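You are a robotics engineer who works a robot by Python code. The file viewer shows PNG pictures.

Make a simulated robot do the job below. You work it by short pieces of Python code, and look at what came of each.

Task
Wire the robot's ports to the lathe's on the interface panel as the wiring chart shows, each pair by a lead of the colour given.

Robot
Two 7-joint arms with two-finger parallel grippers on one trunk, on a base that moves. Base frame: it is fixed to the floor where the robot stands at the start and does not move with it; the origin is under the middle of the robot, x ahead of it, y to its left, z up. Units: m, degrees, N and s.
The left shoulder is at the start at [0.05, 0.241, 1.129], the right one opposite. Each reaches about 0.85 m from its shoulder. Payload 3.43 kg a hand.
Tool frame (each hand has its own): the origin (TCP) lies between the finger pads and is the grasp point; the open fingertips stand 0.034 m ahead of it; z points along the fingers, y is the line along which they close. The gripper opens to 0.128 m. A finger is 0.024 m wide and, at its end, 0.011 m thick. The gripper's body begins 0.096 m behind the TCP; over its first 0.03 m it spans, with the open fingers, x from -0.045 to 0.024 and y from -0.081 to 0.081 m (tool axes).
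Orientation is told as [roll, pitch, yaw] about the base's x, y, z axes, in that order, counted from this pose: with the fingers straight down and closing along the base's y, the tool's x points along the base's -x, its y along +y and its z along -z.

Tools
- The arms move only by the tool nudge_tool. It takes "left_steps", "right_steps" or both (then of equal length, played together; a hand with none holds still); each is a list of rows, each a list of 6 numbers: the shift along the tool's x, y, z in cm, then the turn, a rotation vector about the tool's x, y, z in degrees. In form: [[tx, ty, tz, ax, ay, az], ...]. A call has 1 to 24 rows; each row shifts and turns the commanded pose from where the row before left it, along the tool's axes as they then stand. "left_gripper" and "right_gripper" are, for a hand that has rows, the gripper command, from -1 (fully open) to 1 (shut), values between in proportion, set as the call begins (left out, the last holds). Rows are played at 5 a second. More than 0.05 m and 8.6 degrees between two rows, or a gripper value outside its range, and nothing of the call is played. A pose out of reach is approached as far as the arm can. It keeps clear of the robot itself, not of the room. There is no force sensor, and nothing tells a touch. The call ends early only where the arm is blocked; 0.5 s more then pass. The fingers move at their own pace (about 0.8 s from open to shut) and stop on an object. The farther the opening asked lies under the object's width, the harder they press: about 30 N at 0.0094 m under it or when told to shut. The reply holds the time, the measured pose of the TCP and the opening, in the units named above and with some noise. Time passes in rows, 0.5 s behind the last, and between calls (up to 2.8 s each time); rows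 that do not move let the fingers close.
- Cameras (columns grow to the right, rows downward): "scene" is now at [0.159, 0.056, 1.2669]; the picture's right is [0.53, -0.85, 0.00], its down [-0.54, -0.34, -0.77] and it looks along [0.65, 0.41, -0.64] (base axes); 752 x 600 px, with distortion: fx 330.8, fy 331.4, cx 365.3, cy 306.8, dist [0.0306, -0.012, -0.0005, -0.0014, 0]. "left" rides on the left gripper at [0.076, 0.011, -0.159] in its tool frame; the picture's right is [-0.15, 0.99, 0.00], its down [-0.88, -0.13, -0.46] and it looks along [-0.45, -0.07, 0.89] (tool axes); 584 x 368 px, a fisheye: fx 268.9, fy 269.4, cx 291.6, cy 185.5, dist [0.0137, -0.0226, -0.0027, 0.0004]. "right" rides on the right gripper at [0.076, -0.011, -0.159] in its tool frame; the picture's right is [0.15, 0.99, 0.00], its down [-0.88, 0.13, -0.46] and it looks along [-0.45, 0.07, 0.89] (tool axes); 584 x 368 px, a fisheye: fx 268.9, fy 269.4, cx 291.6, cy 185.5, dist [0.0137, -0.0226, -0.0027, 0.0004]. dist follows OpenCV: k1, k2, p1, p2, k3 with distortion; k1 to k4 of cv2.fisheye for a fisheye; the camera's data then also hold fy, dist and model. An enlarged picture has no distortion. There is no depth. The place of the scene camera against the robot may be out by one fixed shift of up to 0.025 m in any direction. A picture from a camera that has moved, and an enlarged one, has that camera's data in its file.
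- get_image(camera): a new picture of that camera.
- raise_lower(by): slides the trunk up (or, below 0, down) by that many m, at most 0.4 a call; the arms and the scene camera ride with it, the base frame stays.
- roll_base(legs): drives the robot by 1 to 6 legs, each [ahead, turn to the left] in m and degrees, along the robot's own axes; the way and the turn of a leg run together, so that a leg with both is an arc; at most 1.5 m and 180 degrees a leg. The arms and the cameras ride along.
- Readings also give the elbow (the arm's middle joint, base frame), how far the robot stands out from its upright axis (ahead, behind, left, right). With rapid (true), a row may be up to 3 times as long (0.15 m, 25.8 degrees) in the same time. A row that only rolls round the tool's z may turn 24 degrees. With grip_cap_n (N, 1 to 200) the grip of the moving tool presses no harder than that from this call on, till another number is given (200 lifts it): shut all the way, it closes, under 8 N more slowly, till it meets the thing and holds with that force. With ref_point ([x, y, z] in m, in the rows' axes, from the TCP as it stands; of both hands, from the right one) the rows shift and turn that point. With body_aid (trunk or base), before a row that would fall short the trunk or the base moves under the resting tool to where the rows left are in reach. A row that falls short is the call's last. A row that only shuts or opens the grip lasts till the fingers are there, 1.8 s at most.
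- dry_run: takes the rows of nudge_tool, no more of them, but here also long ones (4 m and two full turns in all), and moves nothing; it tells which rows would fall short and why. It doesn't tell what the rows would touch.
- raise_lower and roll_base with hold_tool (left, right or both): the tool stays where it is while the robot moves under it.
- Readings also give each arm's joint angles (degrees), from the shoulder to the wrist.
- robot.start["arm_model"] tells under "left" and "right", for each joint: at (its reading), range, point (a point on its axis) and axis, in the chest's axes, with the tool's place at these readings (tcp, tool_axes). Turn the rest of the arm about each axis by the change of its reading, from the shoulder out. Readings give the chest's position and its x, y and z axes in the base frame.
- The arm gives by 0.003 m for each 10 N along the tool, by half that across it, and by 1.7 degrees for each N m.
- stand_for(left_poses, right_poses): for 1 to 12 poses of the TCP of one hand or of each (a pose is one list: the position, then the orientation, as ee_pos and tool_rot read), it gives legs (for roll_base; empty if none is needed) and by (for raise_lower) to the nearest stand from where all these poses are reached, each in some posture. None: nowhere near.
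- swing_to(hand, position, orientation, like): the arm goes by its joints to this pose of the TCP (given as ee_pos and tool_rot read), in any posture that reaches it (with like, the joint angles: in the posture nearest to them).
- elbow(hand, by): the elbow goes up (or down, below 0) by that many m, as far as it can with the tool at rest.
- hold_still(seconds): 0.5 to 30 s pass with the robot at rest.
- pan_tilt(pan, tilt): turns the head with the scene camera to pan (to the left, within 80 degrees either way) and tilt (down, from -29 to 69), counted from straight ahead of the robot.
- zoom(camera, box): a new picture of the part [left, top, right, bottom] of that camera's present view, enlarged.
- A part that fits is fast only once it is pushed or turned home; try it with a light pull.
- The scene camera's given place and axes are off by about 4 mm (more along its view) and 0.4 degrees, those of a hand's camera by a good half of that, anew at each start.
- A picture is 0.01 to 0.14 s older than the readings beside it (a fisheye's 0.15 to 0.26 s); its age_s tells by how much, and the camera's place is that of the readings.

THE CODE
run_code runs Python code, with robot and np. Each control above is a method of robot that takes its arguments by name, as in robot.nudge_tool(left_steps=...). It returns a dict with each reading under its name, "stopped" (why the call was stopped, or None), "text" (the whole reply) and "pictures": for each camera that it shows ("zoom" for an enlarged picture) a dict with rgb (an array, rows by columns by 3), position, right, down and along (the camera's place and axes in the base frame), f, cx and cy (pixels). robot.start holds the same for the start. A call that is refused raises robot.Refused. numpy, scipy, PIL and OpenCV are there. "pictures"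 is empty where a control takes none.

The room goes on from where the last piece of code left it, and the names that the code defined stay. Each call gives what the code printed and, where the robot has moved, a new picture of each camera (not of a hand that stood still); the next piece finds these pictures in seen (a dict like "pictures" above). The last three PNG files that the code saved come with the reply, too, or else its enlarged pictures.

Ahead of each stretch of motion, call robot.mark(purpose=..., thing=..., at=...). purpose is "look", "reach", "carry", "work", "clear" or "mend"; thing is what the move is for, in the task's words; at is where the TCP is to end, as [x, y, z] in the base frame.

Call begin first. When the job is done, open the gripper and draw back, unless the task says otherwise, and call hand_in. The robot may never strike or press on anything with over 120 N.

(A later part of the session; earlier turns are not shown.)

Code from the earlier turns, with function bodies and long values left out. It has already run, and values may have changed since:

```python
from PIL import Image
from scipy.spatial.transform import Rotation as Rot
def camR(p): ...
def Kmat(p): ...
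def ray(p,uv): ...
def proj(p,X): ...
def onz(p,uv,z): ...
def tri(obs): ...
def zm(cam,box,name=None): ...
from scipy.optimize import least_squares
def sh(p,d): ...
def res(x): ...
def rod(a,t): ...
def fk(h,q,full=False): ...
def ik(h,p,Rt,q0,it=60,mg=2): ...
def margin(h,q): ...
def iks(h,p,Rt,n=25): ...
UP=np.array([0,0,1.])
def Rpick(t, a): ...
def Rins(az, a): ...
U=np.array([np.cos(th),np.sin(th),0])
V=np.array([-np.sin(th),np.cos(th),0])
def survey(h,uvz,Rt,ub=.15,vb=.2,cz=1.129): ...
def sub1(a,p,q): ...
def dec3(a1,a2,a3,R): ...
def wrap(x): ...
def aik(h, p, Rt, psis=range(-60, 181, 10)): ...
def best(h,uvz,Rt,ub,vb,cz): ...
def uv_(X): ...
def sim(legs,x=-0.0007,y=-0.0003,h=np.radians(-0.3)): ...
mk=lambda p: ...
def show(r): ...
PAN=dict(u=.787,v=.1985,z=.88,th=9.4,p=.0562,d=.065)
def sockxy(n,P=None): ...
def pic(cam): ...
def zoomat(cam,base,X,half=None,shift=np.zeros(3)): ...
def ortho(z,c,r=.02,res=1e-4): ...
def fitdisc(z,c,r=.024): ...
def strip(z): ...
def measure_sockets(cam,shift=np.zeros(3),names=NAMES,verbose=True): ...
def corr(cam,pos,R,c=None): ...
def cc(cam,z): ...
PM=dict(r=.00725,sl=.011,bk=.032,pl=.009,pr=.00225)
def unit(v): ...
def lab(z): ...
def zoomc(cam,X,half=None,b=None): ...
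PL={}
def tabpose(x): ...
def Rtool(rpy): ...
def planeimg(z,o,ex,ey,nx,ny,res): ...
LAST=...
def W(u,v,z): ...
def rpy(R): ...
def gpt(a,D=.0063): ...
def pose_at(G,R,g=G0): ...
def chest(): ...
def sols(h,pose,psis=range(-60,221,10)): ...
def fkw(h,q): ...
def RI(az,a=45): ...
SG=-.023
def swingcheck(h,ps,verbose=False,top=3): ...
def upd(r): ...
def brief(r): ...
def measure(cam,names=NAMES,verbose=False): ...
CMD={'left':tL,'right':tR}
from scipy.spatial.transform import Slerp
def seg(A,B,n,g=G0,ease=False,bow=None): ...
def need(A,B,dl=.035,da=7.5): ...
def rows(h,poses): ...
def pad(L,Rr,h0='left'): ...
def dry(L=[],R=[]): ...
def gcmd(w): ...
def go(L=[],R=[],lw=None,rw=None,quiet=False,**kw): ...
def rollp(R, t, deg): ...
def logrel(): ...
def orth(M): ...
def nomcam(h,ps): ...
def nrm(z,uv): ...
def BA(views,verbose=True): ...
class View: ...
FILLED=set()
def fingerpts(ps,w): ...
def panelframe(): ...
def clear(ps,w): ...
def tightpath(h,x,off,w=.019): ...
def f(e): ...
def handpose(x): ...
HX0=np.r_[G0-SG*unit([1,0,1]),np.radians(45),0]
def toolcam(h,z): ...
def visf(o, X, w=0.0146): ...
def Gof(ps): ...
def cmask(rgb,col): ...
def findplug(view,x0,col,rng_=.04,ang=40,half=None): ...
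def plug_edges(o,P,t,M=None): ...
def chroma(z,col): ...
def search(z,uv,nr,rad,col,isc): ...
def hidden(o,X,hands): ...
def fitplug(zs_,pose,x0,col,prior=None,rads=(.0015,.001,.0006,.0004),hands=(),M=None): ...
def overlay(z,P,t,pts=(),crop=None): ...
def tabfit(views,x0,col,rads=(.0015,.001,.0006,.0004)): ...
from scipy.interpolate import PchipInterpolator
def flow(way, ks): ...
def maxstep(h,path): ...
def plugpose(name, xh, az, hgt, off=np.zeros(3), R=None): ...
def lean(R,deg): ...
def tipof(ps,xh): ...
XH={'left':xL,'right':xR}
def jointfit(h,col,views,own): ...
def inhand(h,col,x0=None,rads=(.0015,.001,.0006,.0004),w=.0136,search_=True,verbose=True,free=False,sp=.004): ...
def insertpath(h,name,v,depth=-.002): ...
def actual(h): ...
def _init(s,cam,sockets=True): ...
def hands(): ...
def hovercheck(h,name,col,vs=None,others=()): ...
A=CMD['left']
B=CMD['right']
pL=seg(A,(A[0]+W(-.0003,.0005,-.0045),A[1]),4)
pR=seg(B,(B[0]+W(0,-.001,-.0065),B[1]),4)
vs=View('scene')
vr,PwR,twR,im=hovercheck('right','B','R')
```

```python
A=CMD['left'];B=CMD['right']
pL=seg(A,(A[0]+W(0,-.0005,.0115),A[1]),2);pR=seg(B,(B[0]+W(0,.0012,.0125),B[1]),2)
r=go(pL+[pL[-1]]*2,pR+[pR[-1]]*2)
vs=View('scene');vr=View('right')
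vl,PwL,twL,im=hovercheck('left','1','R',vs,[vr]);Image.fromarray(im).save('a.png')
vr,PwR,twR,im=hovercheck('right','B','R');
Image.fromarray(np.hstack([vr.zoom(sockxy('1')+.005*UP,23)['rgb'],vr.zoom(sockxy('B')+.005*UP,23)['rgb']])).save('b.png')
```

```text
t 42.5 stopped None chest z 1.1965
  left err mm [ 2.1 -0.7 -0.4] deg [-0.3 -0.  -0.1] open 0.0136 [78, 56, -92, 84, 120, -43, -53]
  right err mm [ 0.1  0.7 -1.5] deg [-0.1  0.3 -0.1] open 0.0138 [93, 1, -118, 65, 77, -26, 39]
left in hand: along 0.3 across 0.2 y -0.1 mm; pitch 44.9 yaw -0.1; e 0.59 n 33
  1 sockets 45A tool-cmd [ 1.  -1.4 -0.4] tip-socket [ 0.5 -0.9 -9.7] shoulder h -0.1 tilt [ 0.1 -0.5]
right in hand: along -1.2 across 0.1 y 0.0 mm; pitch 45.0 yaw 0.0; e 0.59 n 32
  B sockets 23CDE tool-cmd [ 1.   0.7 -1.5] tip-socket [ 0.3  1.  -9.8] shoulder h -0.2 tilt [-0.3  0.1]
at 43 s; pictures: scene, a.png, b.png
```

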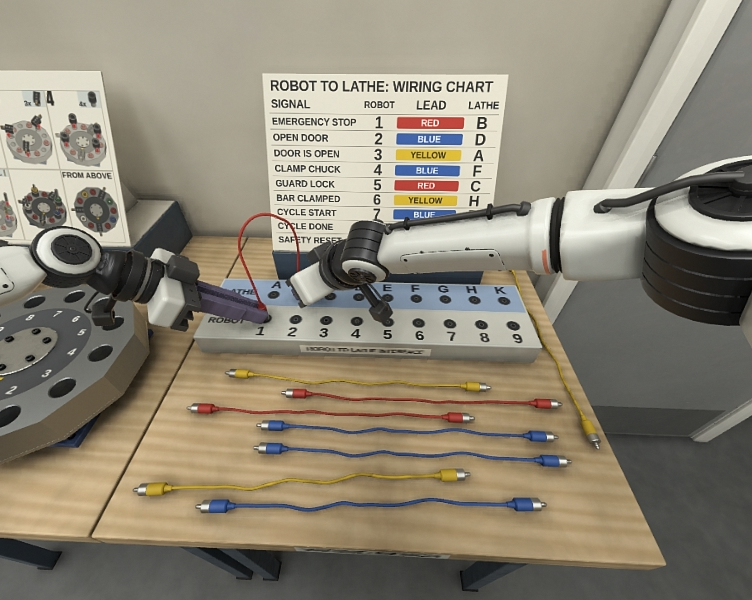

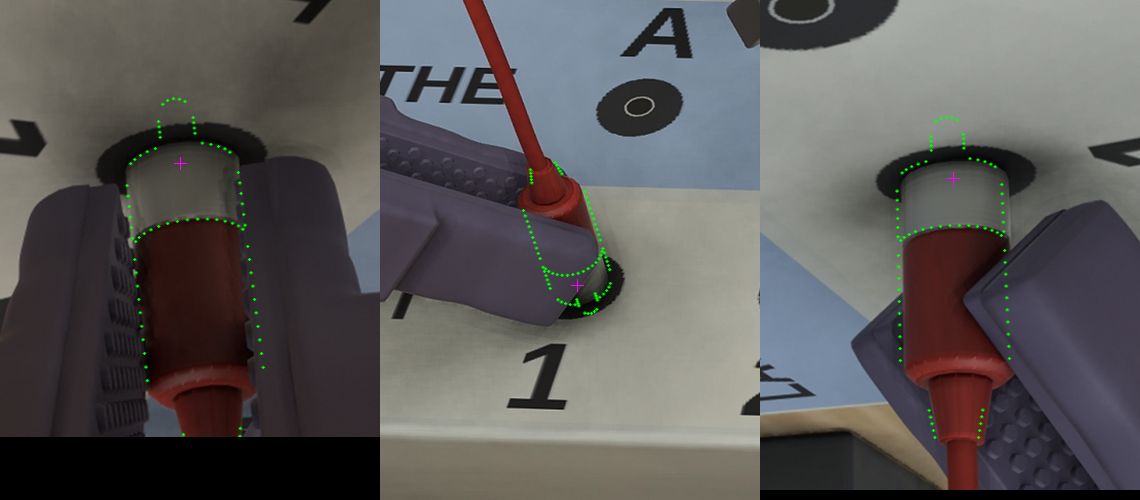

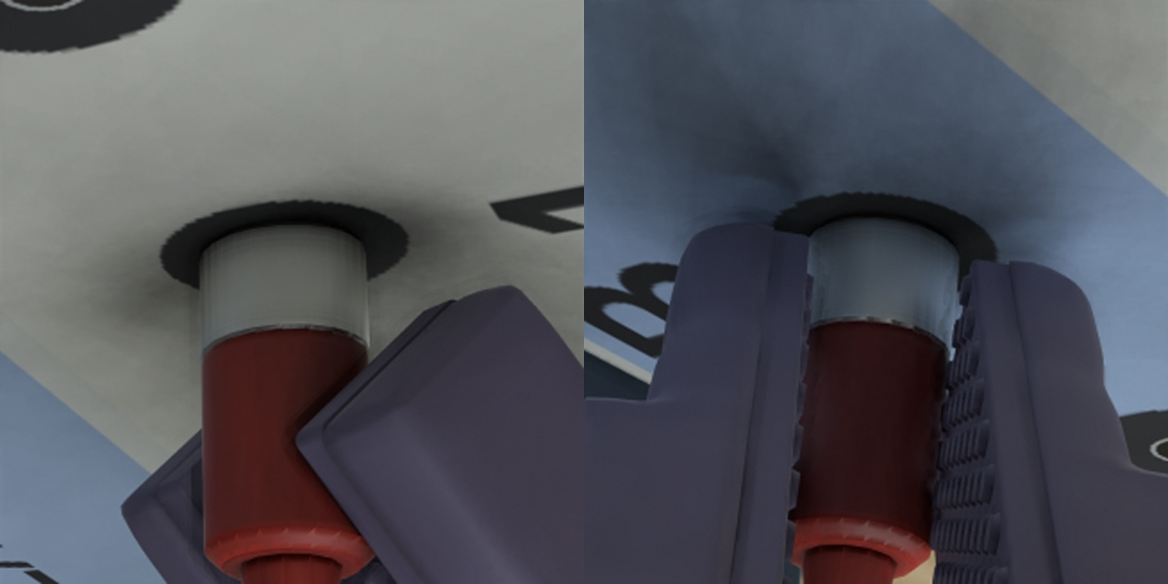

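```python
from scipy.optimize import minimize
FILLED|={'1','B'}
_el={}
def elastica(d,dz=0.,L=.352,n=30):
    k=(round(d,3),round(dz,3))
    if k not in _el:
        h=L/n
        def pts(th): return np.vstack([[0,0],np.cumsum(h*np.c_[np.cos(th),np.sin(th)],0)])
        f=lambda th:np.r_[np.diff(np.r_[np.pi/2,th,-np.pi/2]),3000*(pts(th)[-1]-[k[0],k[1]])]
        _el[k]=pts(least_squares(f,np.linspace(np.pi/2,-np.pi/2,n)).x)
    return _el[k]
def arch(a,b):
    d=(b-a)*[1,1,0];D=np.linalg.norm(d);e=elastica(D,(b-a)[2]);return a+e[:,:1]*d/D+e[:,1:]*UP
ARCH={}
def addarch(n1,n2):
    a,b=sockxy(n1),sockxy(n2);X=arch(a+.041*UP,b+.041*UP)
    ARCH[n1+n2]=np.vstack([a+np.outer([.01,.02,.03],UP),X,b+np.outer([.03,.02,.01],UP)])
addarch('1','B');print(ARCH['1B'][:,2].max()-PAN['z'])
def boxes(w):
    B=[]
    for sg in(1,-1):
        B+=[([0,sg*(w/2+.0055),.012],[.012,.0055,.022]),([0,sg*(w/2+.0085),-.053],[.012,.0085,.043])]
    return B+[([0,0,-.111],[.024,.081,.015]),([0,0,-.138],[.028,.088,.024]),([-.035,0,-.123],[.015,.03,.027]),([0,0,-.22],[.045,.045,.06]),([.085,0,-.172],[.02,.028,.02]),([.05,0,-.185],[.03,.012,.01])]
def dist_hand(ps,w,X,skip=0):
    Y=(X-ps[0])@ps[1];m=1
    for c,h in boxes(w)[skip:]:
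        q=np.abs(Y-c)-h;m=min(m,(np.linalg.norm(np.maximum(q,0),axis=1)+np.minimum(q.max(1),0)).min())
    return m
def handpts(ps,w):
    sg=np.array([[a,b,c] for a in(-1,0,1) for b in(-1,-.5,0,.5,1) for c in(-1,0,1)])
    return ps[0]+np.vstack([np.array(c)+sg*h for c,h in boxes(w)])@ps[1].T
def check(L,R,wl=.024,wr=.024):
    L=list(L) or [CMD['left']];R=list(R) or [CMD['right']];L,R=pad(L,R);X=np.vstack(list(ARCH.values()))
    print('arch L',[int(dist_hand(p,wl,X)*1e3) for p in L]);print('arch R',[int(dist_hand(p,wr,X)*1e3) for p in R])
    print('hands',[int(dist_hand(a,wl,handpts(b,wr))*1e3) for a,b in zip(L,R)])
    print('table/panel',np.min([clear(p,wl) for p in L],0),np.min([clear(p,wr) for p in R],0),'steps',maxstep('left',L),maxstep('right',R))
def back(ps,d): return (ps[0]-ps[1][:,2]*d,ps[1])
def prepose(x,hgt=.04,roll=0,du=0):
    P,t=tabpose(x);return pose_at(P+SG*t+hgt*UP+du*U,rollp(Rpick(t,45),t,roll))
vs=View('scene')
for key,col in((('Y7',0),'Y'),(('Y7',1),'Y')):
    x,e,n,zz=tabfit([vs],findplug(vs,PL[key],col),col);print(key,uv_(x[:3]),uv_(PL[key][:3]),round(e,2),n);PL[key]=x
A=CMD['left'];preL=prepose(PL['Y7',0],du=-.002)
wL=[A,back(A,.045),pose_at(W(.675,.465,.935),Rpick(V,-5)),preL];pathL=flow(wL,[0,3,10,18])
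B=CMD['right'];waitR=pose_at(W(.67,.0,.95),Rpick(-V,0))
wR=[B,back(B,.05),pose_at(W(.74,.18,.965),RI(60,55)),waitR];pathR=flow(wR,[0,3,9,18])
check(pathL,pathR);dry(pathL,pathR)
for n,az in(('9',-30),('9',-40),('9',-50),('8',-20),('8',-30),('7',-15),('7',-25),('A',-70),('A',-80)):
    s=[x for x in sols('left',plugpose(n,HX0,az,0)) if x[2][5]<0];print('L',n,az,max([int(x[0]) for x in s],default=None))
for n,az in(('C',60),('C',70),('D',70),('D',80),('F',80),('F',90),('H',80),('3',20),('3',40)):
    s=[x for x in sols('right',plugpose(n,HX0,az,0)) if x[2][5]<0];print('R',n,az,max([int(x[0]) for x in s],default=None))
```

```text
0.18801822133435853
('Y7', 0) [0.687 0.465 0.847] [0.687 0.464 0.847] 0.29 76
('Y7', 1) [0.674 0.035 0.847] [0.674 0.035 0.847] 0.25 80
arch L [11, 19, 28, 32, 40, 50, 63, 75, 60, 47, 35, 25, 22, 19, 18, 24, 39, 56]
arch R [10, 17, 31, 50, 77, 109, 143, 176, 204, 228, 251, 274, 295, 316, 335, 343, 348, 353]
hands [63, 79, 92, 109, 136, 170, 205, 238, 265, 279, 285, 291, 281, 260, 232, 204, 178, 152]
table/panel [41.  20.9] [65.4 20.5] steps (np.float64(1.9), np.float64(9.6)) (np.float64(3.5), np.float64(6.4))
every row is in reach
L 9 -30 6
L 9 -40 11
L 9 -50 14
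L 8 -20 13
L 8 -30 18
L 7 -15 20
L 7 -25 26
L A -70 45
L A -80 22
R C 60 38
R C 70 35
R D 70 44
R D 80 38
R F 80 48
R F 90 28
R H 80 42
R 3 20 32
R 3 40 41
at 43 s; pictures: scene, 838_zoom.png, 839_zoom.png, 840_zoom.png
```

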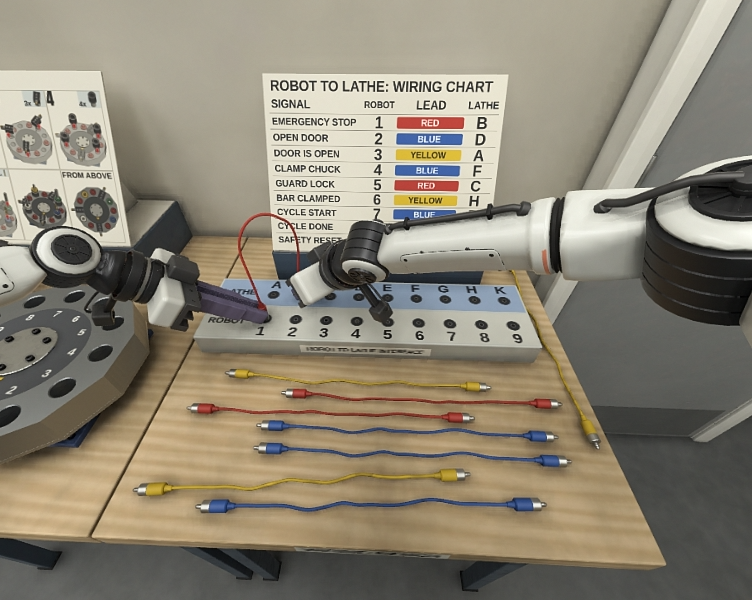

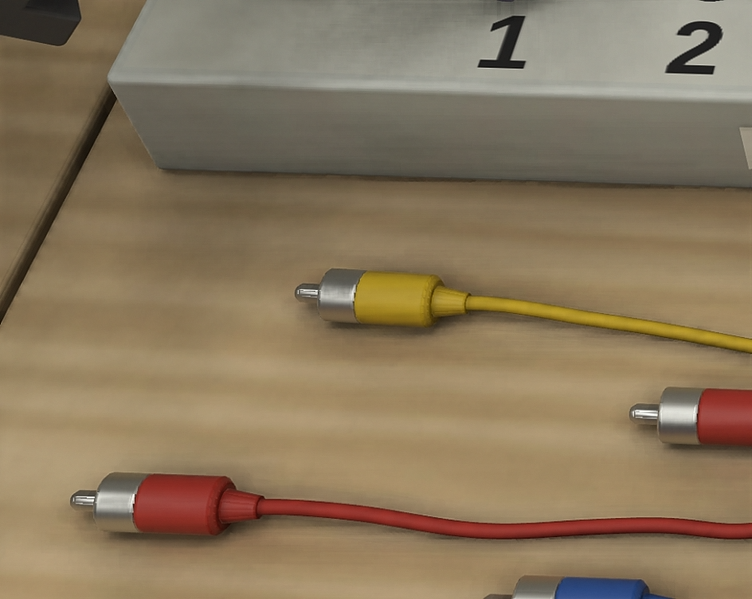

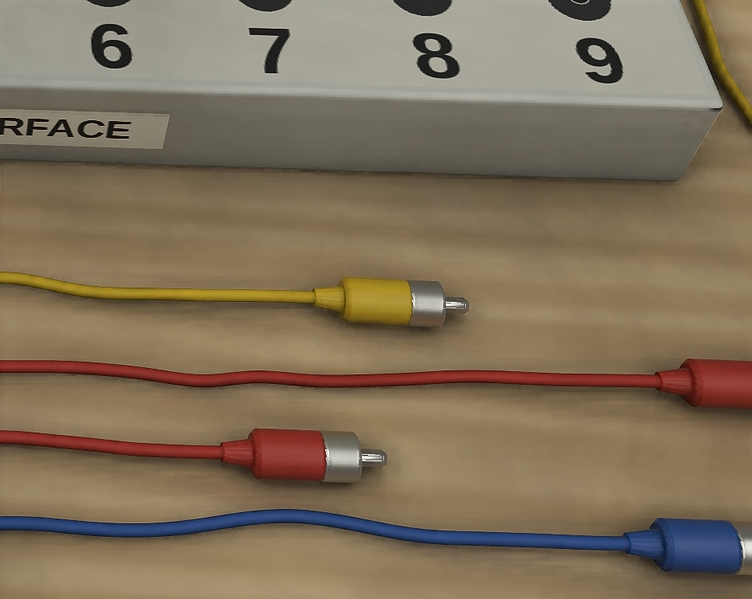

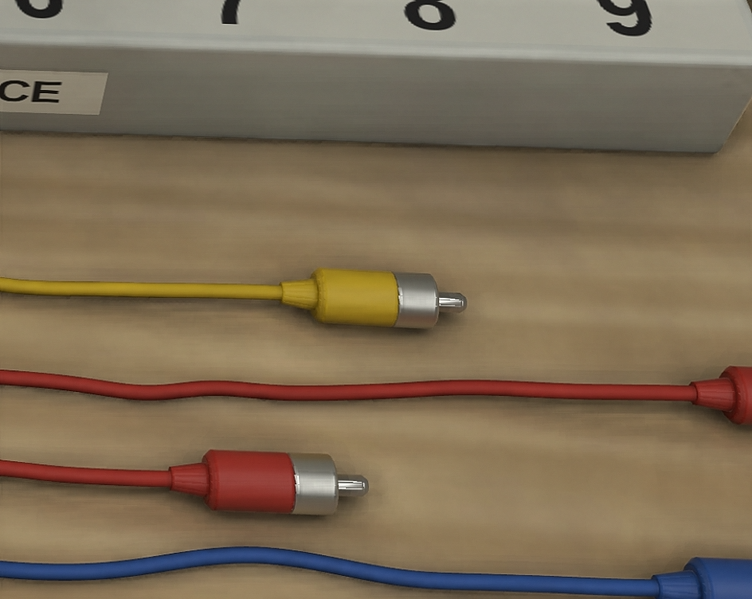

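```python
def curve(way,ks):
    Gi=PchipInterpolator(ks,np.array([Gof(p) for p in way]));R0=way[len(way)//2][1]
    ri=PchipInterpolator(ks,np.array([Rot.from_matrix(p[1]@R0.T).as_rotvec() for p in way]))
    return lambda s:pose_at(Gi(np.clip(s,ks[0],ks[-1])),Rot.from_rotvec(ri(np.clip(s,ks[0],ks[-1]))).as_matrix()@R0)
def sync(wL,kL,wR,kR,dl=.036,da=8.0,slow_end=True):
    cs=[curve(w,np.array(k,float)) if w else None for w,k in((wL,kL),(wR,kR))]
    T=max([k[-1] for w,k in((wL,kL),(wR,kR)) if w]);ss=np.linspace(0,T,241);cost=np.zeros(240)
    for c in cs:
        if c is None: continue
        ps=[c(s) for s in ss];P=np.array([p[0] for p in ps]);Rr=Rot.from_matrix(np.array([p[1] for p in ps]))
        cost=np.maximum(cost,np.maximum(np.linalg.norm(np.diff(P,axis=0),axis=1)/dl,np.degrees((Rr[:-1].inv()*Rr[1:]).magnitude())/da))
    cum=np.r_[0,np.cumsum(cost)];mid=(cum[1:]+cum[:-1])/2
    wgt=1+.9*np.exp(-mid/.8)+(1.3*np.exp(-(cum[-1]-mid)/.9) if slow_end else 0)
    cum=np.r_[0,np.cumsum(cost*wgt+1e-9)];n=int(np.ceil(cum[-1]));sv=np.interp(np.arange(1,n+1)/n*cum[-1],cum,ss)
    return [[c(s) for s in sv] if c else [] for c in cs]
def golong(L,R,hold=1,**kw):
    L,R=pad(list(L),list(R));L=L+L[-1:]*hold;R=R+R[-1:]*hold;n=max(len(L),len(R))
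    for i in range(0,n,24):
        r=go(L[i:i+24],R[i:i+24],**(kw if i==0 else {}))
        if r['stopped']: break
    return r
pathL,pathR=sync(wL,[0,3,10,18],wR,[0,3,9,18]);check(pathL,pathR)
robot.mark(purpose='clear',thing='red lead in ports 1 and B',at=back(CMD['left'],.045)[0].tolist())
r=go([CMD['left']],[CMD['right']],lw=.023,rw=.023)
if min(r['left_opening'],r['right_opening'])>.02:
    robot.mark(purpose='reach',thing='yellow lead, left plug',at=prepose(PL['Y7',0],0)[0].tolist())
    r=golong(pathL,pathR)
    vl=View('left');vs=View('scene')
    x,e,n,zz=tabfit([vl],findplug(vl,PL['Y7',0],'Y',.015,10),'Y');print(uv_(x[:3]),np.degrees(x[3])-9.4,e,n,''.join(vl.obs),uv_(1e3*(vl.tool()[0]-CMD['left'][0])))
    Image.fromarray(overlay(zz[0],*tabpose(x))).save('a.png')
    Image.fromarray(vs.zoom(W(.82,.37,.96),90)['rgb']).save('b.png')
```

```text
arch L [12, 25, 34, 43, 52, 63, 73, 67, 51, 35, 22, 18, 16, 18, 32, 46, 56]
arch R [10, 26, 54, 85, 114, 142, 169, 194, 220, 250, 278, 304, 328, 341, 347, 350, 353]
hands [65, 88, 114, 145, 176, 205, 231, 256, 276, 285, 290, 274, 244, 212, 187, 168, 152]
table/panel [41.  22.5] [67.  22.1] steps (np.float64(2.2), np.float64(7.7)) (np.float64(3.3), np.float64(6.3))
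t 43.4 stopped None chest z 1.1968
  left err mm [-0.3 -1.   1.2] deg [-0.2 -0.1  0. ] open 0.0229 [78, 56, -92, 84, 120, -43, -53]
  right err mm [0.4 0.1 0.9] deg [-0.1  0.3 -0.1] open 0.0224 [94, 1, -118, 66, 77, -26, 40]
t 47.4 stopped None chest z 1.2002
  left err mm [ 0.5 -0.7  0.5] deg [0.2 0.1 0.3] open 0.0229 [94, 10, -119, 79, 80, -104, -26]
  right err mm [ 0.4 -2.   0.4] deg [-0.  -0.  -0.1] open 0.0224 [115, 44, -121, 101, 106, -74, -38]
[0.687 0.465 0.847] 87.54758655527147 0.4882732944648074 74 A [ 0.365 -0.484 -0.036]
at 47 s; pictures: scene, right, left, a.png, b.png
```

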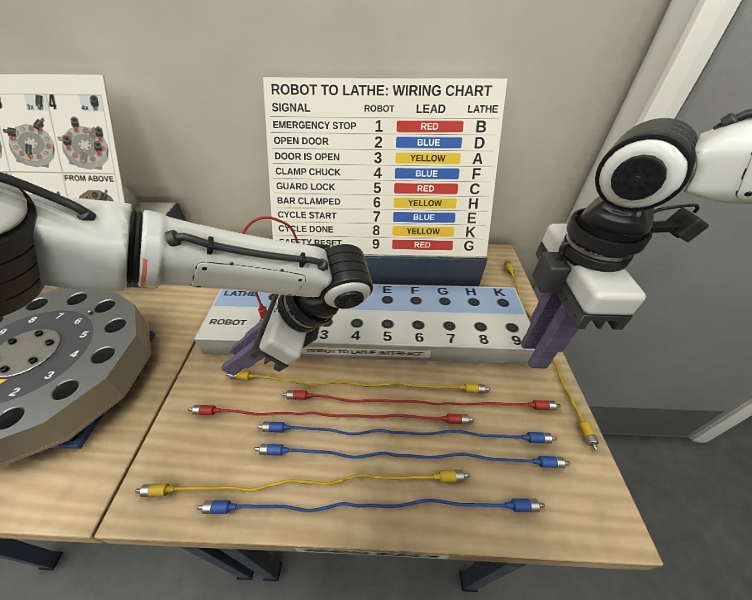

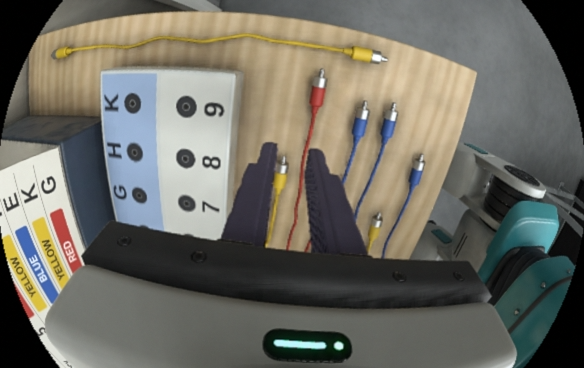

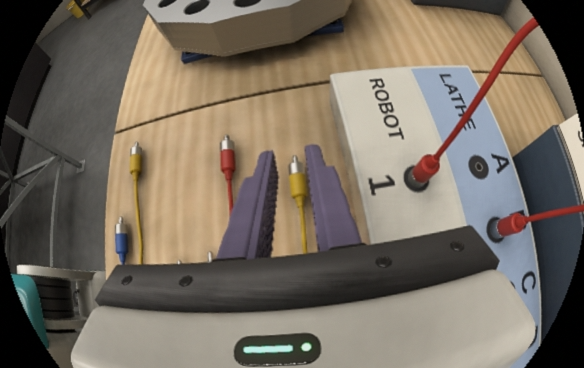

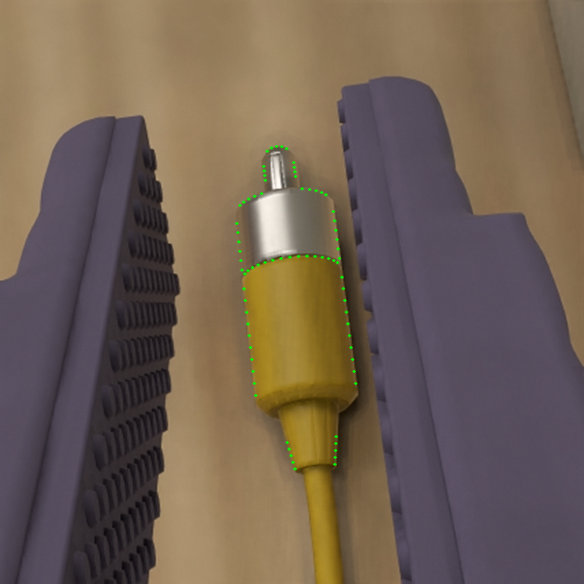

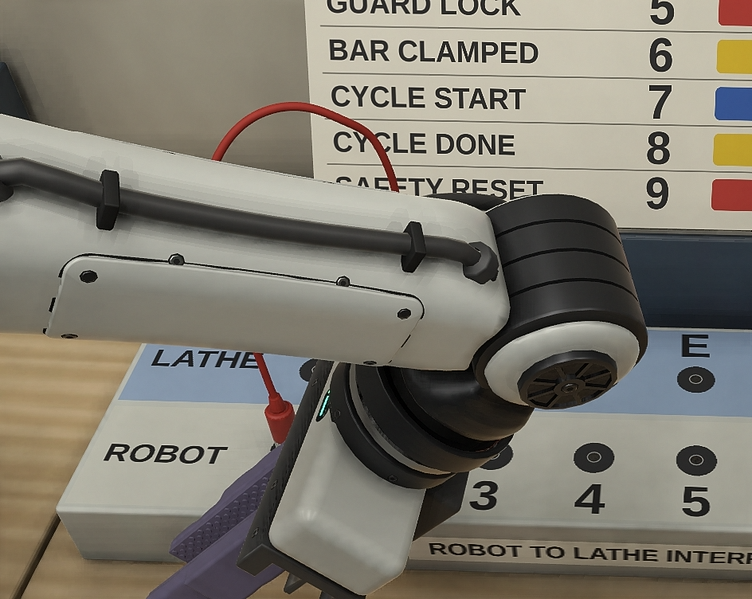

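```python
def graspat(x,off=np.zeros(3)):
    P,t=tabpose(x);return pose_at(P+SG*t-off,Rpick(t,45))
def descend(h,x,off,w=None):
    A=CMD[h];B=graspat(x,off);mid=(B[0]+.016*UP,B[1])
    n=max(2,need(A,mid,.014,5))
    return seg(A,mid,n)+[(B[0]+.007*UP,B[1]),(B[0]+.002*UP,B[1]),B]
def liftplan(xl,xr,roll=8,a=-14,inward=.042,du=-.006):
    A=CMD['left'];P,t=tabpose(xl);G=Gof(A)
    hold=pose_at(G-inward*t+du*U+.05*UP,rollp(Rpick(t,a),t,roll))
    up=pose_at(G+.016*UP-.004*t+du*.3*U,rollp(Rpick(t,39),t,roll*.3))
    preR=prepose(xr,.04)
    return sync([A,up,hold],[0,2,10],[CMD['right'],preR],[3,11])
PL['Y7',0]=x;off=vl.tool()[0]-CMD['left'][0]
robot.mark(purpose='reach',thing='yellow lead, left plug',at=graspat(x)[0].tolist())
r=go(descend('left',x,off));r=go([CMD['left']],lw=0)
XH['left'],z=inhand('left','Y');Image.fromarray(overlay(z,*handpose(XH['left']))).save('a.png')
pathL,pathR=liftplan(PL['Y7',0],PL['Y7',1],roll=10,du=-.01);check(pathL,pathR,.0146,.021)
```

```text
t 48.8 stopped None chest z 1.2002
  left err mm [ 0.5 -2.   0. ] deg [0.1 0.1 0. ] open 0.0229 [89, 8, -120, 75, 77, -101, -25]
t 49.5 stopped None chest z 1.2002
  left err mm [ 0.5 -2.  -0.1] deg [0.1 0.1 0. ] open 0.0133 [89, 8, -120, 75, 77, -101, -25]
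left in hand: along 0.5 across -0.1 y -0.0 mm; pitch 45.1 yaw 0.6; e 0.46 n 41
arch L [51, 46, 41, 36, 34, 36, 38, 39, 40, 41, 41]
arch R [353, 353, 333, 303, 272, 240, 208, 181, 160, 141, 125]
hands [164, 181, 177, 164, 143, 140, 143, 142, 133, 117, 95]
table/panel [12.4 27.3] [41. 28.] steps (np.float64(1.3), np.float64(7.3)) (np.float64(1.6), np.float64(6.9))
at 50 s; pictures: scene, left, a.png
```

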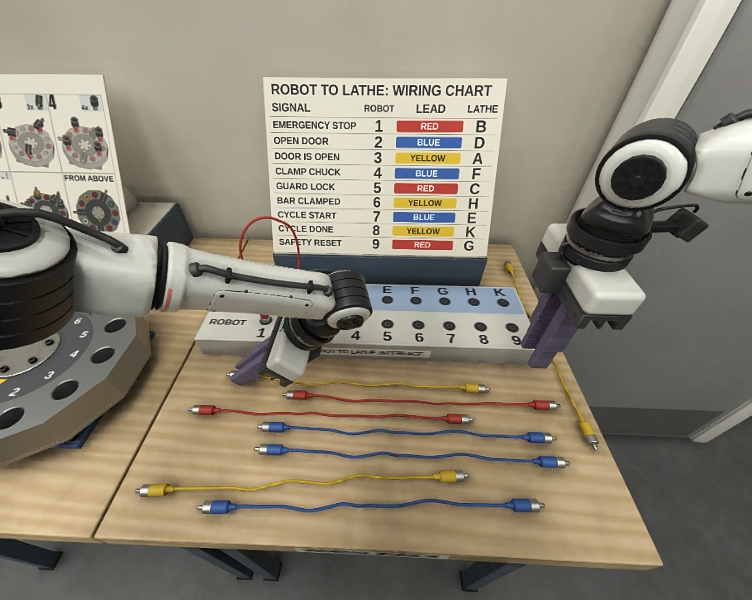

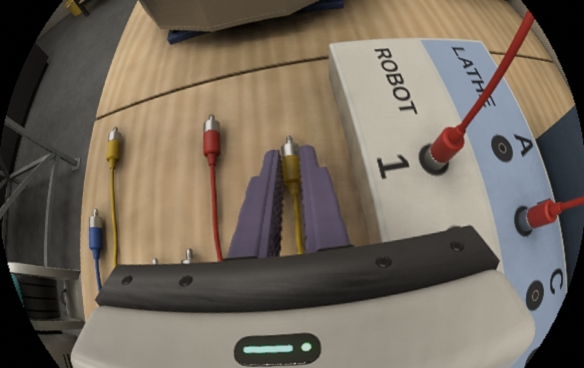

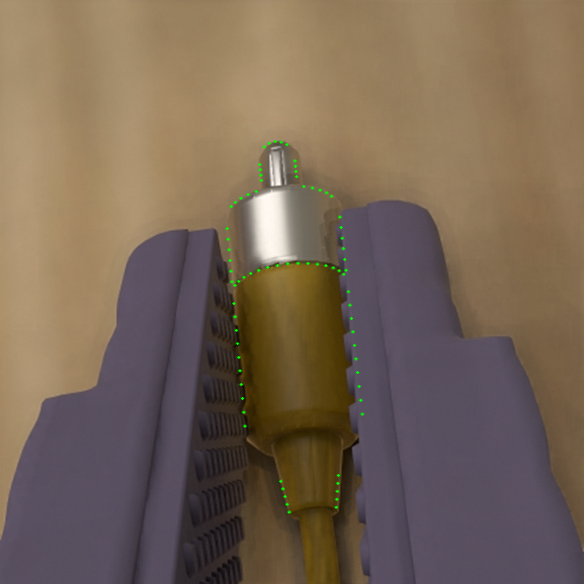

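```python
def lookplug(h,key,col,rng_=.035,ang=30,name='a.png'):
    v=View(h);x,e,n,zz=tabfit([v],findplug(v,PL[key],col,rng_,ang),col)
    off=v.tool()[0]-CMD[h][0]
    print(key,uv_(x[:3]),'yaw %.1f'%(np.degrees(x[3])-9.4),'moved',uv_(1e3*(x[:3]-PL[key][:3])),'e %.2f n %d'%(e,n),''.join(v.obs),'off',uv_(1e3*off))
    Image.fromarray(overlay(zz[0],*tabpose(x))).save(name);PL[key]=x
    return x,off
robot.mark(purpose='reach',thing='yellow lead, right plug',at=graspat(PL['Y7',1])[0].tolist())
r=golong(pathL,pathR)
x,off=lookplug('right',('Y7',1),'Y')
```

```text
t 52.2 stopped None chest z 1.195
  left err mm [-0.7 -1.3  0.2] deg [ 0.3 -0.3  0.1] open 0.0133 [94, 53, -103, 106, 91, -63, -43]
  right err mm [-0.5 -0.7  0.3] deg [ 0.1  0.2 -0.3] open 0.0224 [100, -4, -130, 71, 100, -99, -19]
('Y7', 1) [0.675 0.031 0.847] yaw -93.9 moved [ 1.406 -3.288  0.008] e 0.81 n 74 789FGHK off [ 0.098 -0.264 -0.143]
at 52 s; pictures: scene, right, left, a.png
```

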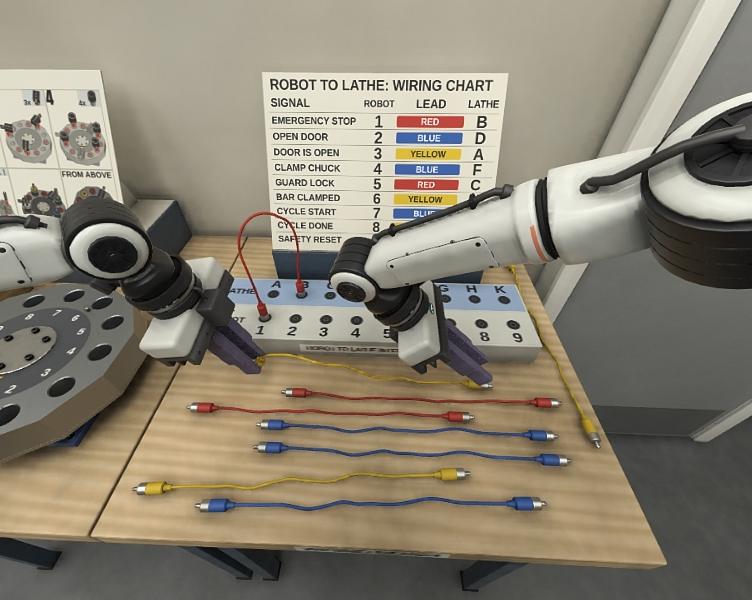

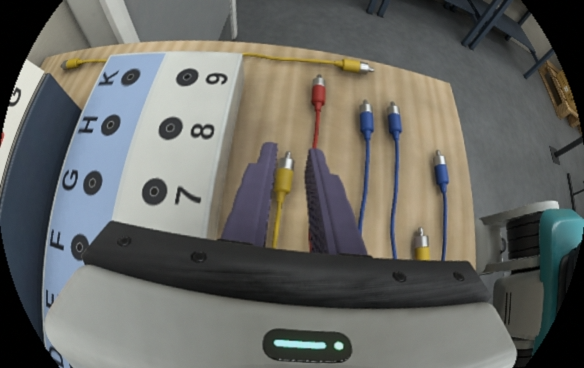

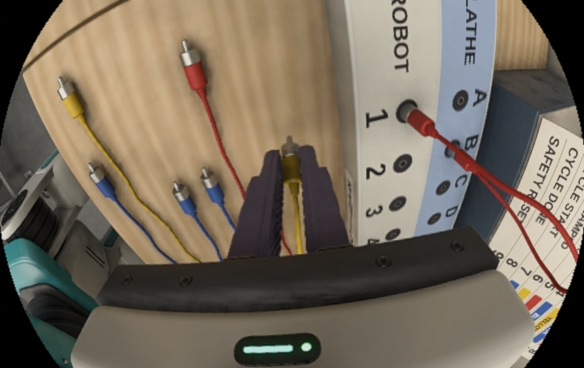

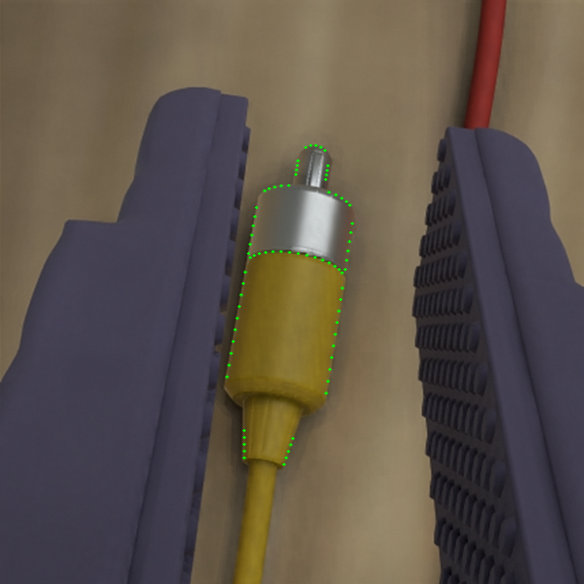

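```python
r=go(R=descend('right',x,off));r=go(R=[CMD['right']],rw=0)
XH['right'],z=inhand('right','Y');Image.fromarray(overlay(z,*handpose(XH['right']))).save('a.png')
def topof(ps,xh): P,t=handpose(xh);return ps[0]+ps[1]@(P-.041*t)
def archgap(L,R):
    X=np.vstack(list(ARCH.values()));out=[]
    for a,b in zip(*pad(list(L),list(R))):
        A,B=topof(a,XH['left']),topof(b,XH['right']);d=np.linalg.norm(A-B)
        if d>.3: out.append('d%.2f'%d);continue
        Y=arch(np.round(A,2),np.round(B,2));out.append(int(np.linalg.norm(Y[:,None]-X,axis=2).min()*1e3))
    print('lead to arches',out)
hovL=plugpose('A',XH['left'],-75,.017);hovR=plugpose('3',XH['right'],35,.017)
A=CMD['right'];P,t=tabpose(PL['Y7',1])
wR=[A,pose_at(Gof(A)+W(0,.006,.022),Rpick(t,38)),pose_at(W(.68,.17,.955),Rpick(-V,-10)),pose_at(W(.745,.27,.975),RI(45)),pose_at(W(.777,.30,.955),RI(36)),hovR]
A=CMD['left']
wL=[A,pose_at(Gof(A)+W(0,0,.01),A[1]),pose_at(W(.69,.455,.955),RI(-82,52)),pose_at(W(.79,.485,.98),RI(-75)),pose_at(W(.843,.445,.958),RI(-75)),hovL]
ks=[0,2,9,15,19,22]
pathL,pathR=sync(wL,ks,wR,ks);check(pathL,pathR,.0146,.0146);archgap(pathL,pathR);dry(pathL,pathR)
```

```text
t 53.6 stopped None chest z 1.195
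  right err mm [-0.6  0.7 -1.2] deg [-0.   0.2 -0.2] open 0.0224 [94, -5, -131, 65, 99, -98, -19]
t 54.4 stopped None chest z 1.195
  right err mm [-0.6  0.8 -1.2] deg [-0.   0.2 -0.2] open 0.0134 [94, -5, -131, 65, 99, -98, -19]
right in hand: along 2.3 across -0.0 y -0.2 mm; pitch 45.1 yaw -0.1; e 0.49 n 47
arch L [42, 43, 43, 47, 59, 75, 74, 73, 68, 62, 58, 55, 54, 53, 50, 45, 46, 50, 46, 40]
arch R [131, 151, 179, 203, 215, 217, 218, 218, 220, 206, 193, 180, 168, 155, 141, 118, 99, 85, 80, 78]
hands [107, 133, 173, 219, 250, 271, 281, 270, 258, 248, 239, 230, 221, 211, 199, 177, 151, 126, 108, 98]
table/panel [52.2 23.4] [16.8 25.3] steps (np.float64(3.1), np.float64(5.3)) (np.float64(2.4), np.float64(7.7))
lead to arches ['d0.32', 'd0.32', 'd0.31', 'd0.30', 99, 93, 91, 80, 80, 71, 64, 57, 45, 42, 41, 40, 34, 27, 18, 5]
every row is in reach
at 54 s; pictures: scene, right, a.png
```

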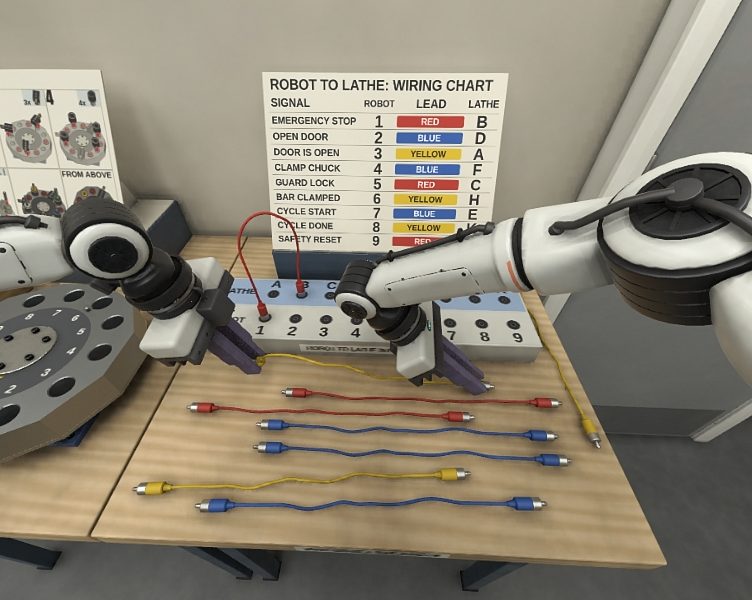

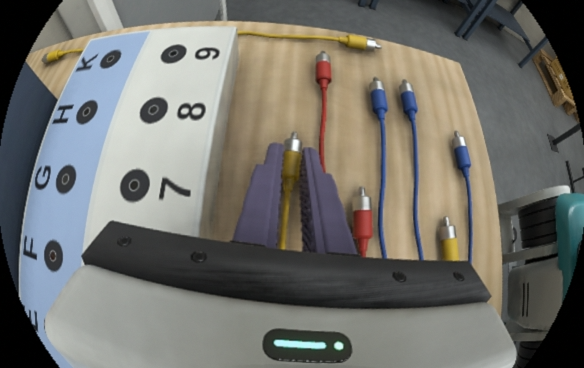

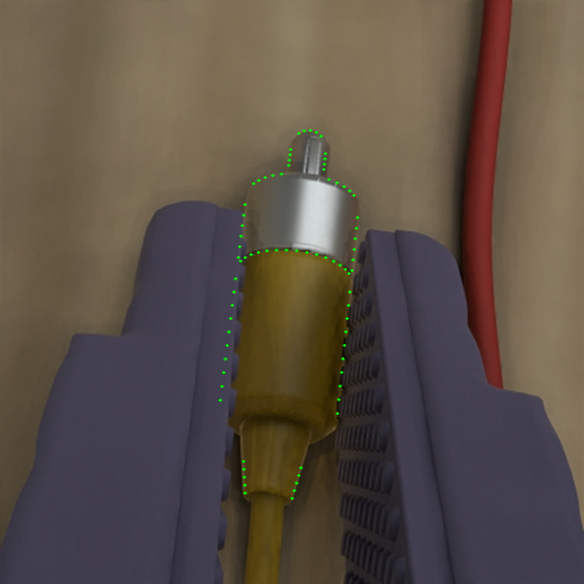

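```python
def hover2(nl,nr,col):
    vs=View('scene');out={}
    VV={h:View(h) for h in('left','right')};ims=[]
    for h,n in(('left',nl),('right',nr)):
        if n is None: continue
        o=VV['right' if h=='left' else 'left']
        v,Pw,tw,im=hovercheck(h,n,col,vs,[o]);out[h]=(v,Pw,tw);Image.fromarray(im).save('a.png' if h=='left' else 'b.png')
    return out,vs
def hovercheck(h,name,col,vs=None,others=()):
    v=View(h);x,z=inhand(h,col,XH[h],search_=False);XH[h]=x
    tp=v.tool();P,t=handpose(x);Pw=tp[0]+tp[1]@P;tw=tp[1]@t;tip=Pw+PM['pl']*tw;S=sockxy(name)
    print(' ',name,'sockets',''.join(v.obs),'tool-cmd',np.round(uv_(1e3*(tp[0]-CMD[h][0])),1),'tip-socket',np.round(uv_(1e3*(tip-S)),1),'shoulder h %.1f'%((Pw-S)[2]*1e3),'tilt',np.round(np.degrees(uv_(tw)[:2]),1))
    ims=[overlay(v.zoom(tip+.008*UP,46),Pw,tw,pts=[S],crop=(190,250))]
    for o in ([vs] if vs else [])+list(others):
        if (tip-o.p)@o.R[:,2]<.05 or hidden(o.p,np.array([tip,Pw]),hands()).all(): continue
        try: ims.append(overlay(o.zoom(tip+.015*UP,40 if o.cam=='scene' else 46),Pw,tw,pts=[S],crop=(190,250)))
        except Exception as e: pass
    ims=[i for i in ims if i.shape==ims[0].shape]
    return v,Pw,tw,np.hstack(ims)
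robot.mark(purpose='carry',thing='yellow lead to ports 3 and A',at=hovL[0].tolist())
r=golong(pathL,pathR)
H,vs=hover2('A','3','Y')
```

```text
t 59.0 stopped None chest z 1.1999
  left err mm [ 1.3 -1.2  1.6] deg [0.2 0.1 0. ] open 0.0133 [79, 32, -85, 38, 130, -72, -82]
  right err mm [-0.7  0.7 -0.1] deg [-0.  -0.  -0.3] open 0.0134 [91, 14, -108, 94, 46, -48, 70]
left in hand: along 0.4 across 0.2 y 0.1 mm; pitch 44.9 yaw 0.2; e 0.94 n 46
  A sockets 3A tool-cmd [ 1.2 -1.4  0.2] tip-socket [ 1.2 -0.7  7.5] shoulder h 17.1 tilt [-0.5  0.5]
right in hand: along 2.3 across 0.3 y -0.1 mm; pitch 44.8 yaw 0.1; e 0.77 n 48
  3 sockets 23456CDEFG tool-cmd [ 0.4  0.6 -0.7] tip-socket [-0.   0.4  6.7] shoulder h 16.3 tilt [-0.4 -0. ]
at 59 s; pictures: scene, right, left, a.png, b.png
```

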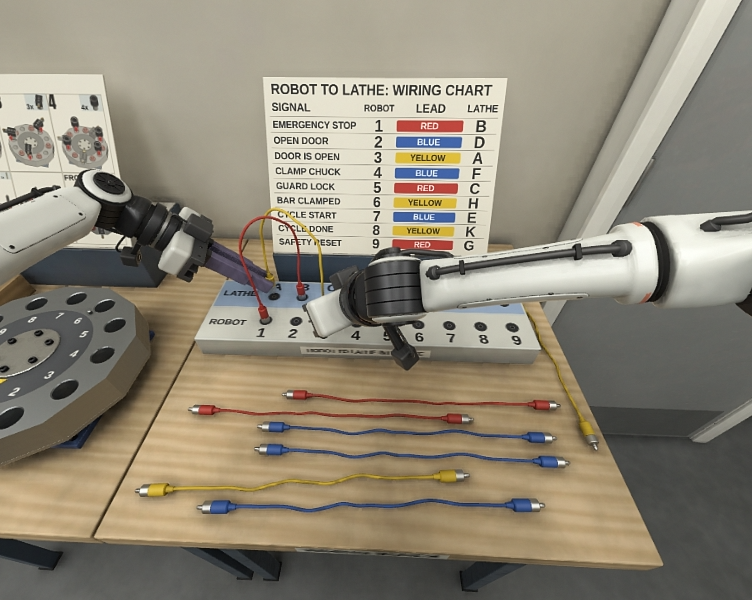

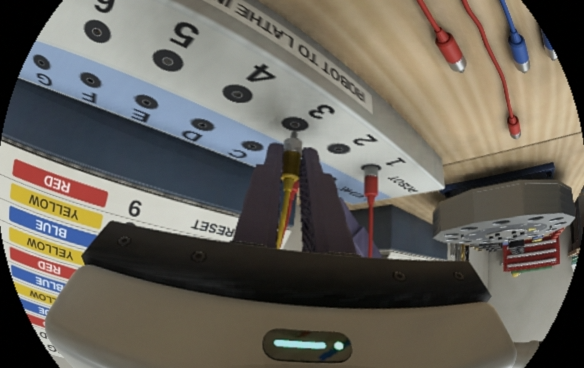

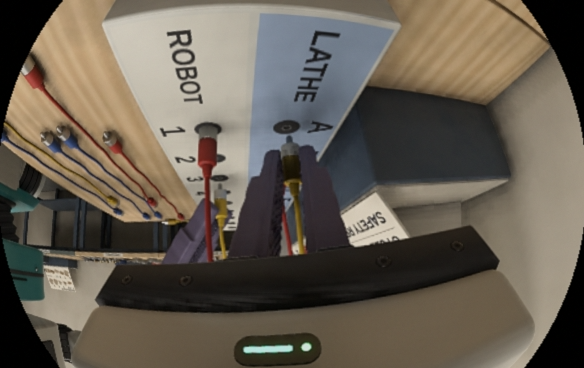

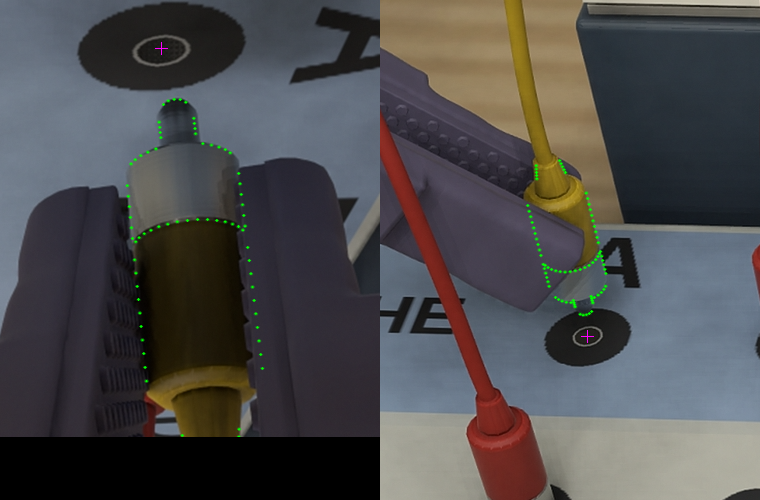

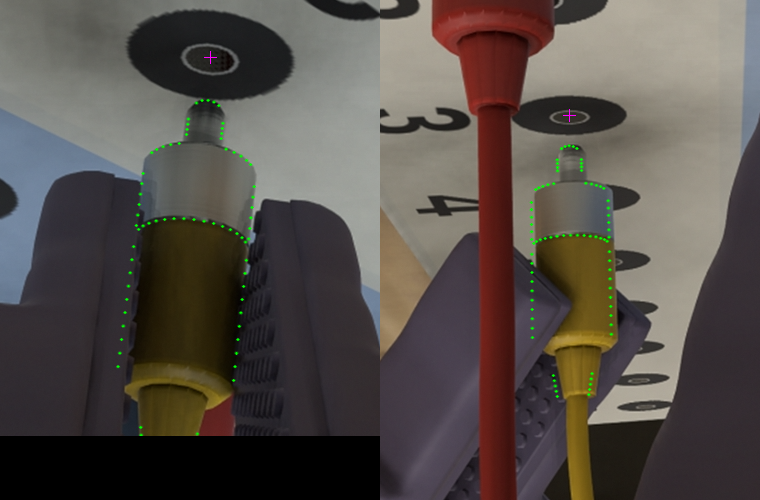

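```python
NEUT={}
def insertpath(h,name,v,depth=-.0105):
    tp=v.tool();P,t=handpose(XH[h]);A=CMD[h]
    dR=Rot.from_rotvec(np.cross(tp[1]@t,-UP)).as_matrix();Ract=dR@tp[1];Rc=dR@A[1]
    off=tp[0]-A[0];fw=unit(Rc[:,2]*[1,1,0])
    f=lambda hg:(sockxy(name)+hg*UP-Ract@P-off-fw*.0009*np.clip((.006-hg)/.012,0,1),Rc)
    NEUT[h]=(sockxy(name)-Ract@P-off,Rc)
    return [f(hg) for hg in(.0135,.0105,.0075,.004,0,-.004,-.0075,depth)]
def press(nl,nr,H,col):
    pL=insertpath('left',nl,H['left'][0]) if nl else [];pR=insertpath('right',nr,H['right'][0]) if nr else []
    robot.mark(purpose='work',thing='%s lead plug into port %s'%({'R':'red','B':'blue','Y':'yellow'}[col],' and '.join(n for n in(nl,nr) if n)),at=(pR or pL)[-1][0].tolist())
    r=golong(pL,pR,hold=2)
    for n in(nl,nr):
        if n: FILLED.add(n)
    return hover2(nl,nr,col)
H2,vs=press('A','3',H,'Y')
```

```text
t 61.0 stopped None chest z 1.2003
  left err mm [ 0.6 -1.4 10.5] deg [-0.5 -0.8  0.1] open 0.0133 [76, 32, -83, 36, 130, -71, -85]
  right err mm [ 0.3 -0.6  8.6] deg [ 0.8 -1.1 -0.2] open 0.0134 [88, 15, -108, 94, 39, -47, 73]
left in hand: along 0.3 across 0.0 y 0.1 mm; pitch 45.0 yaw 0.1; e 0.38 n 32
  A sockets  tool-cmd [ 0.6 -1.4 10.5] tip-socket [-0.4 -0.  -9.2] shoulder h 0.4 tilt [ 0.5 -1. ]
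right in hand: along 2.3 across 0.2 y -0.1 mm; pitch 44.9 yaw -0.0; e 0.44 n 37
  3 sockets 2456CDEFG tool-cmd [0.  0.5 9.6] tip-socket [ 0.1 -0.  -9.2] shoulder h 0.4 tilt [1.4 0.6]
at 61 s; pictures: scene, right, left, a.png, b.png
```

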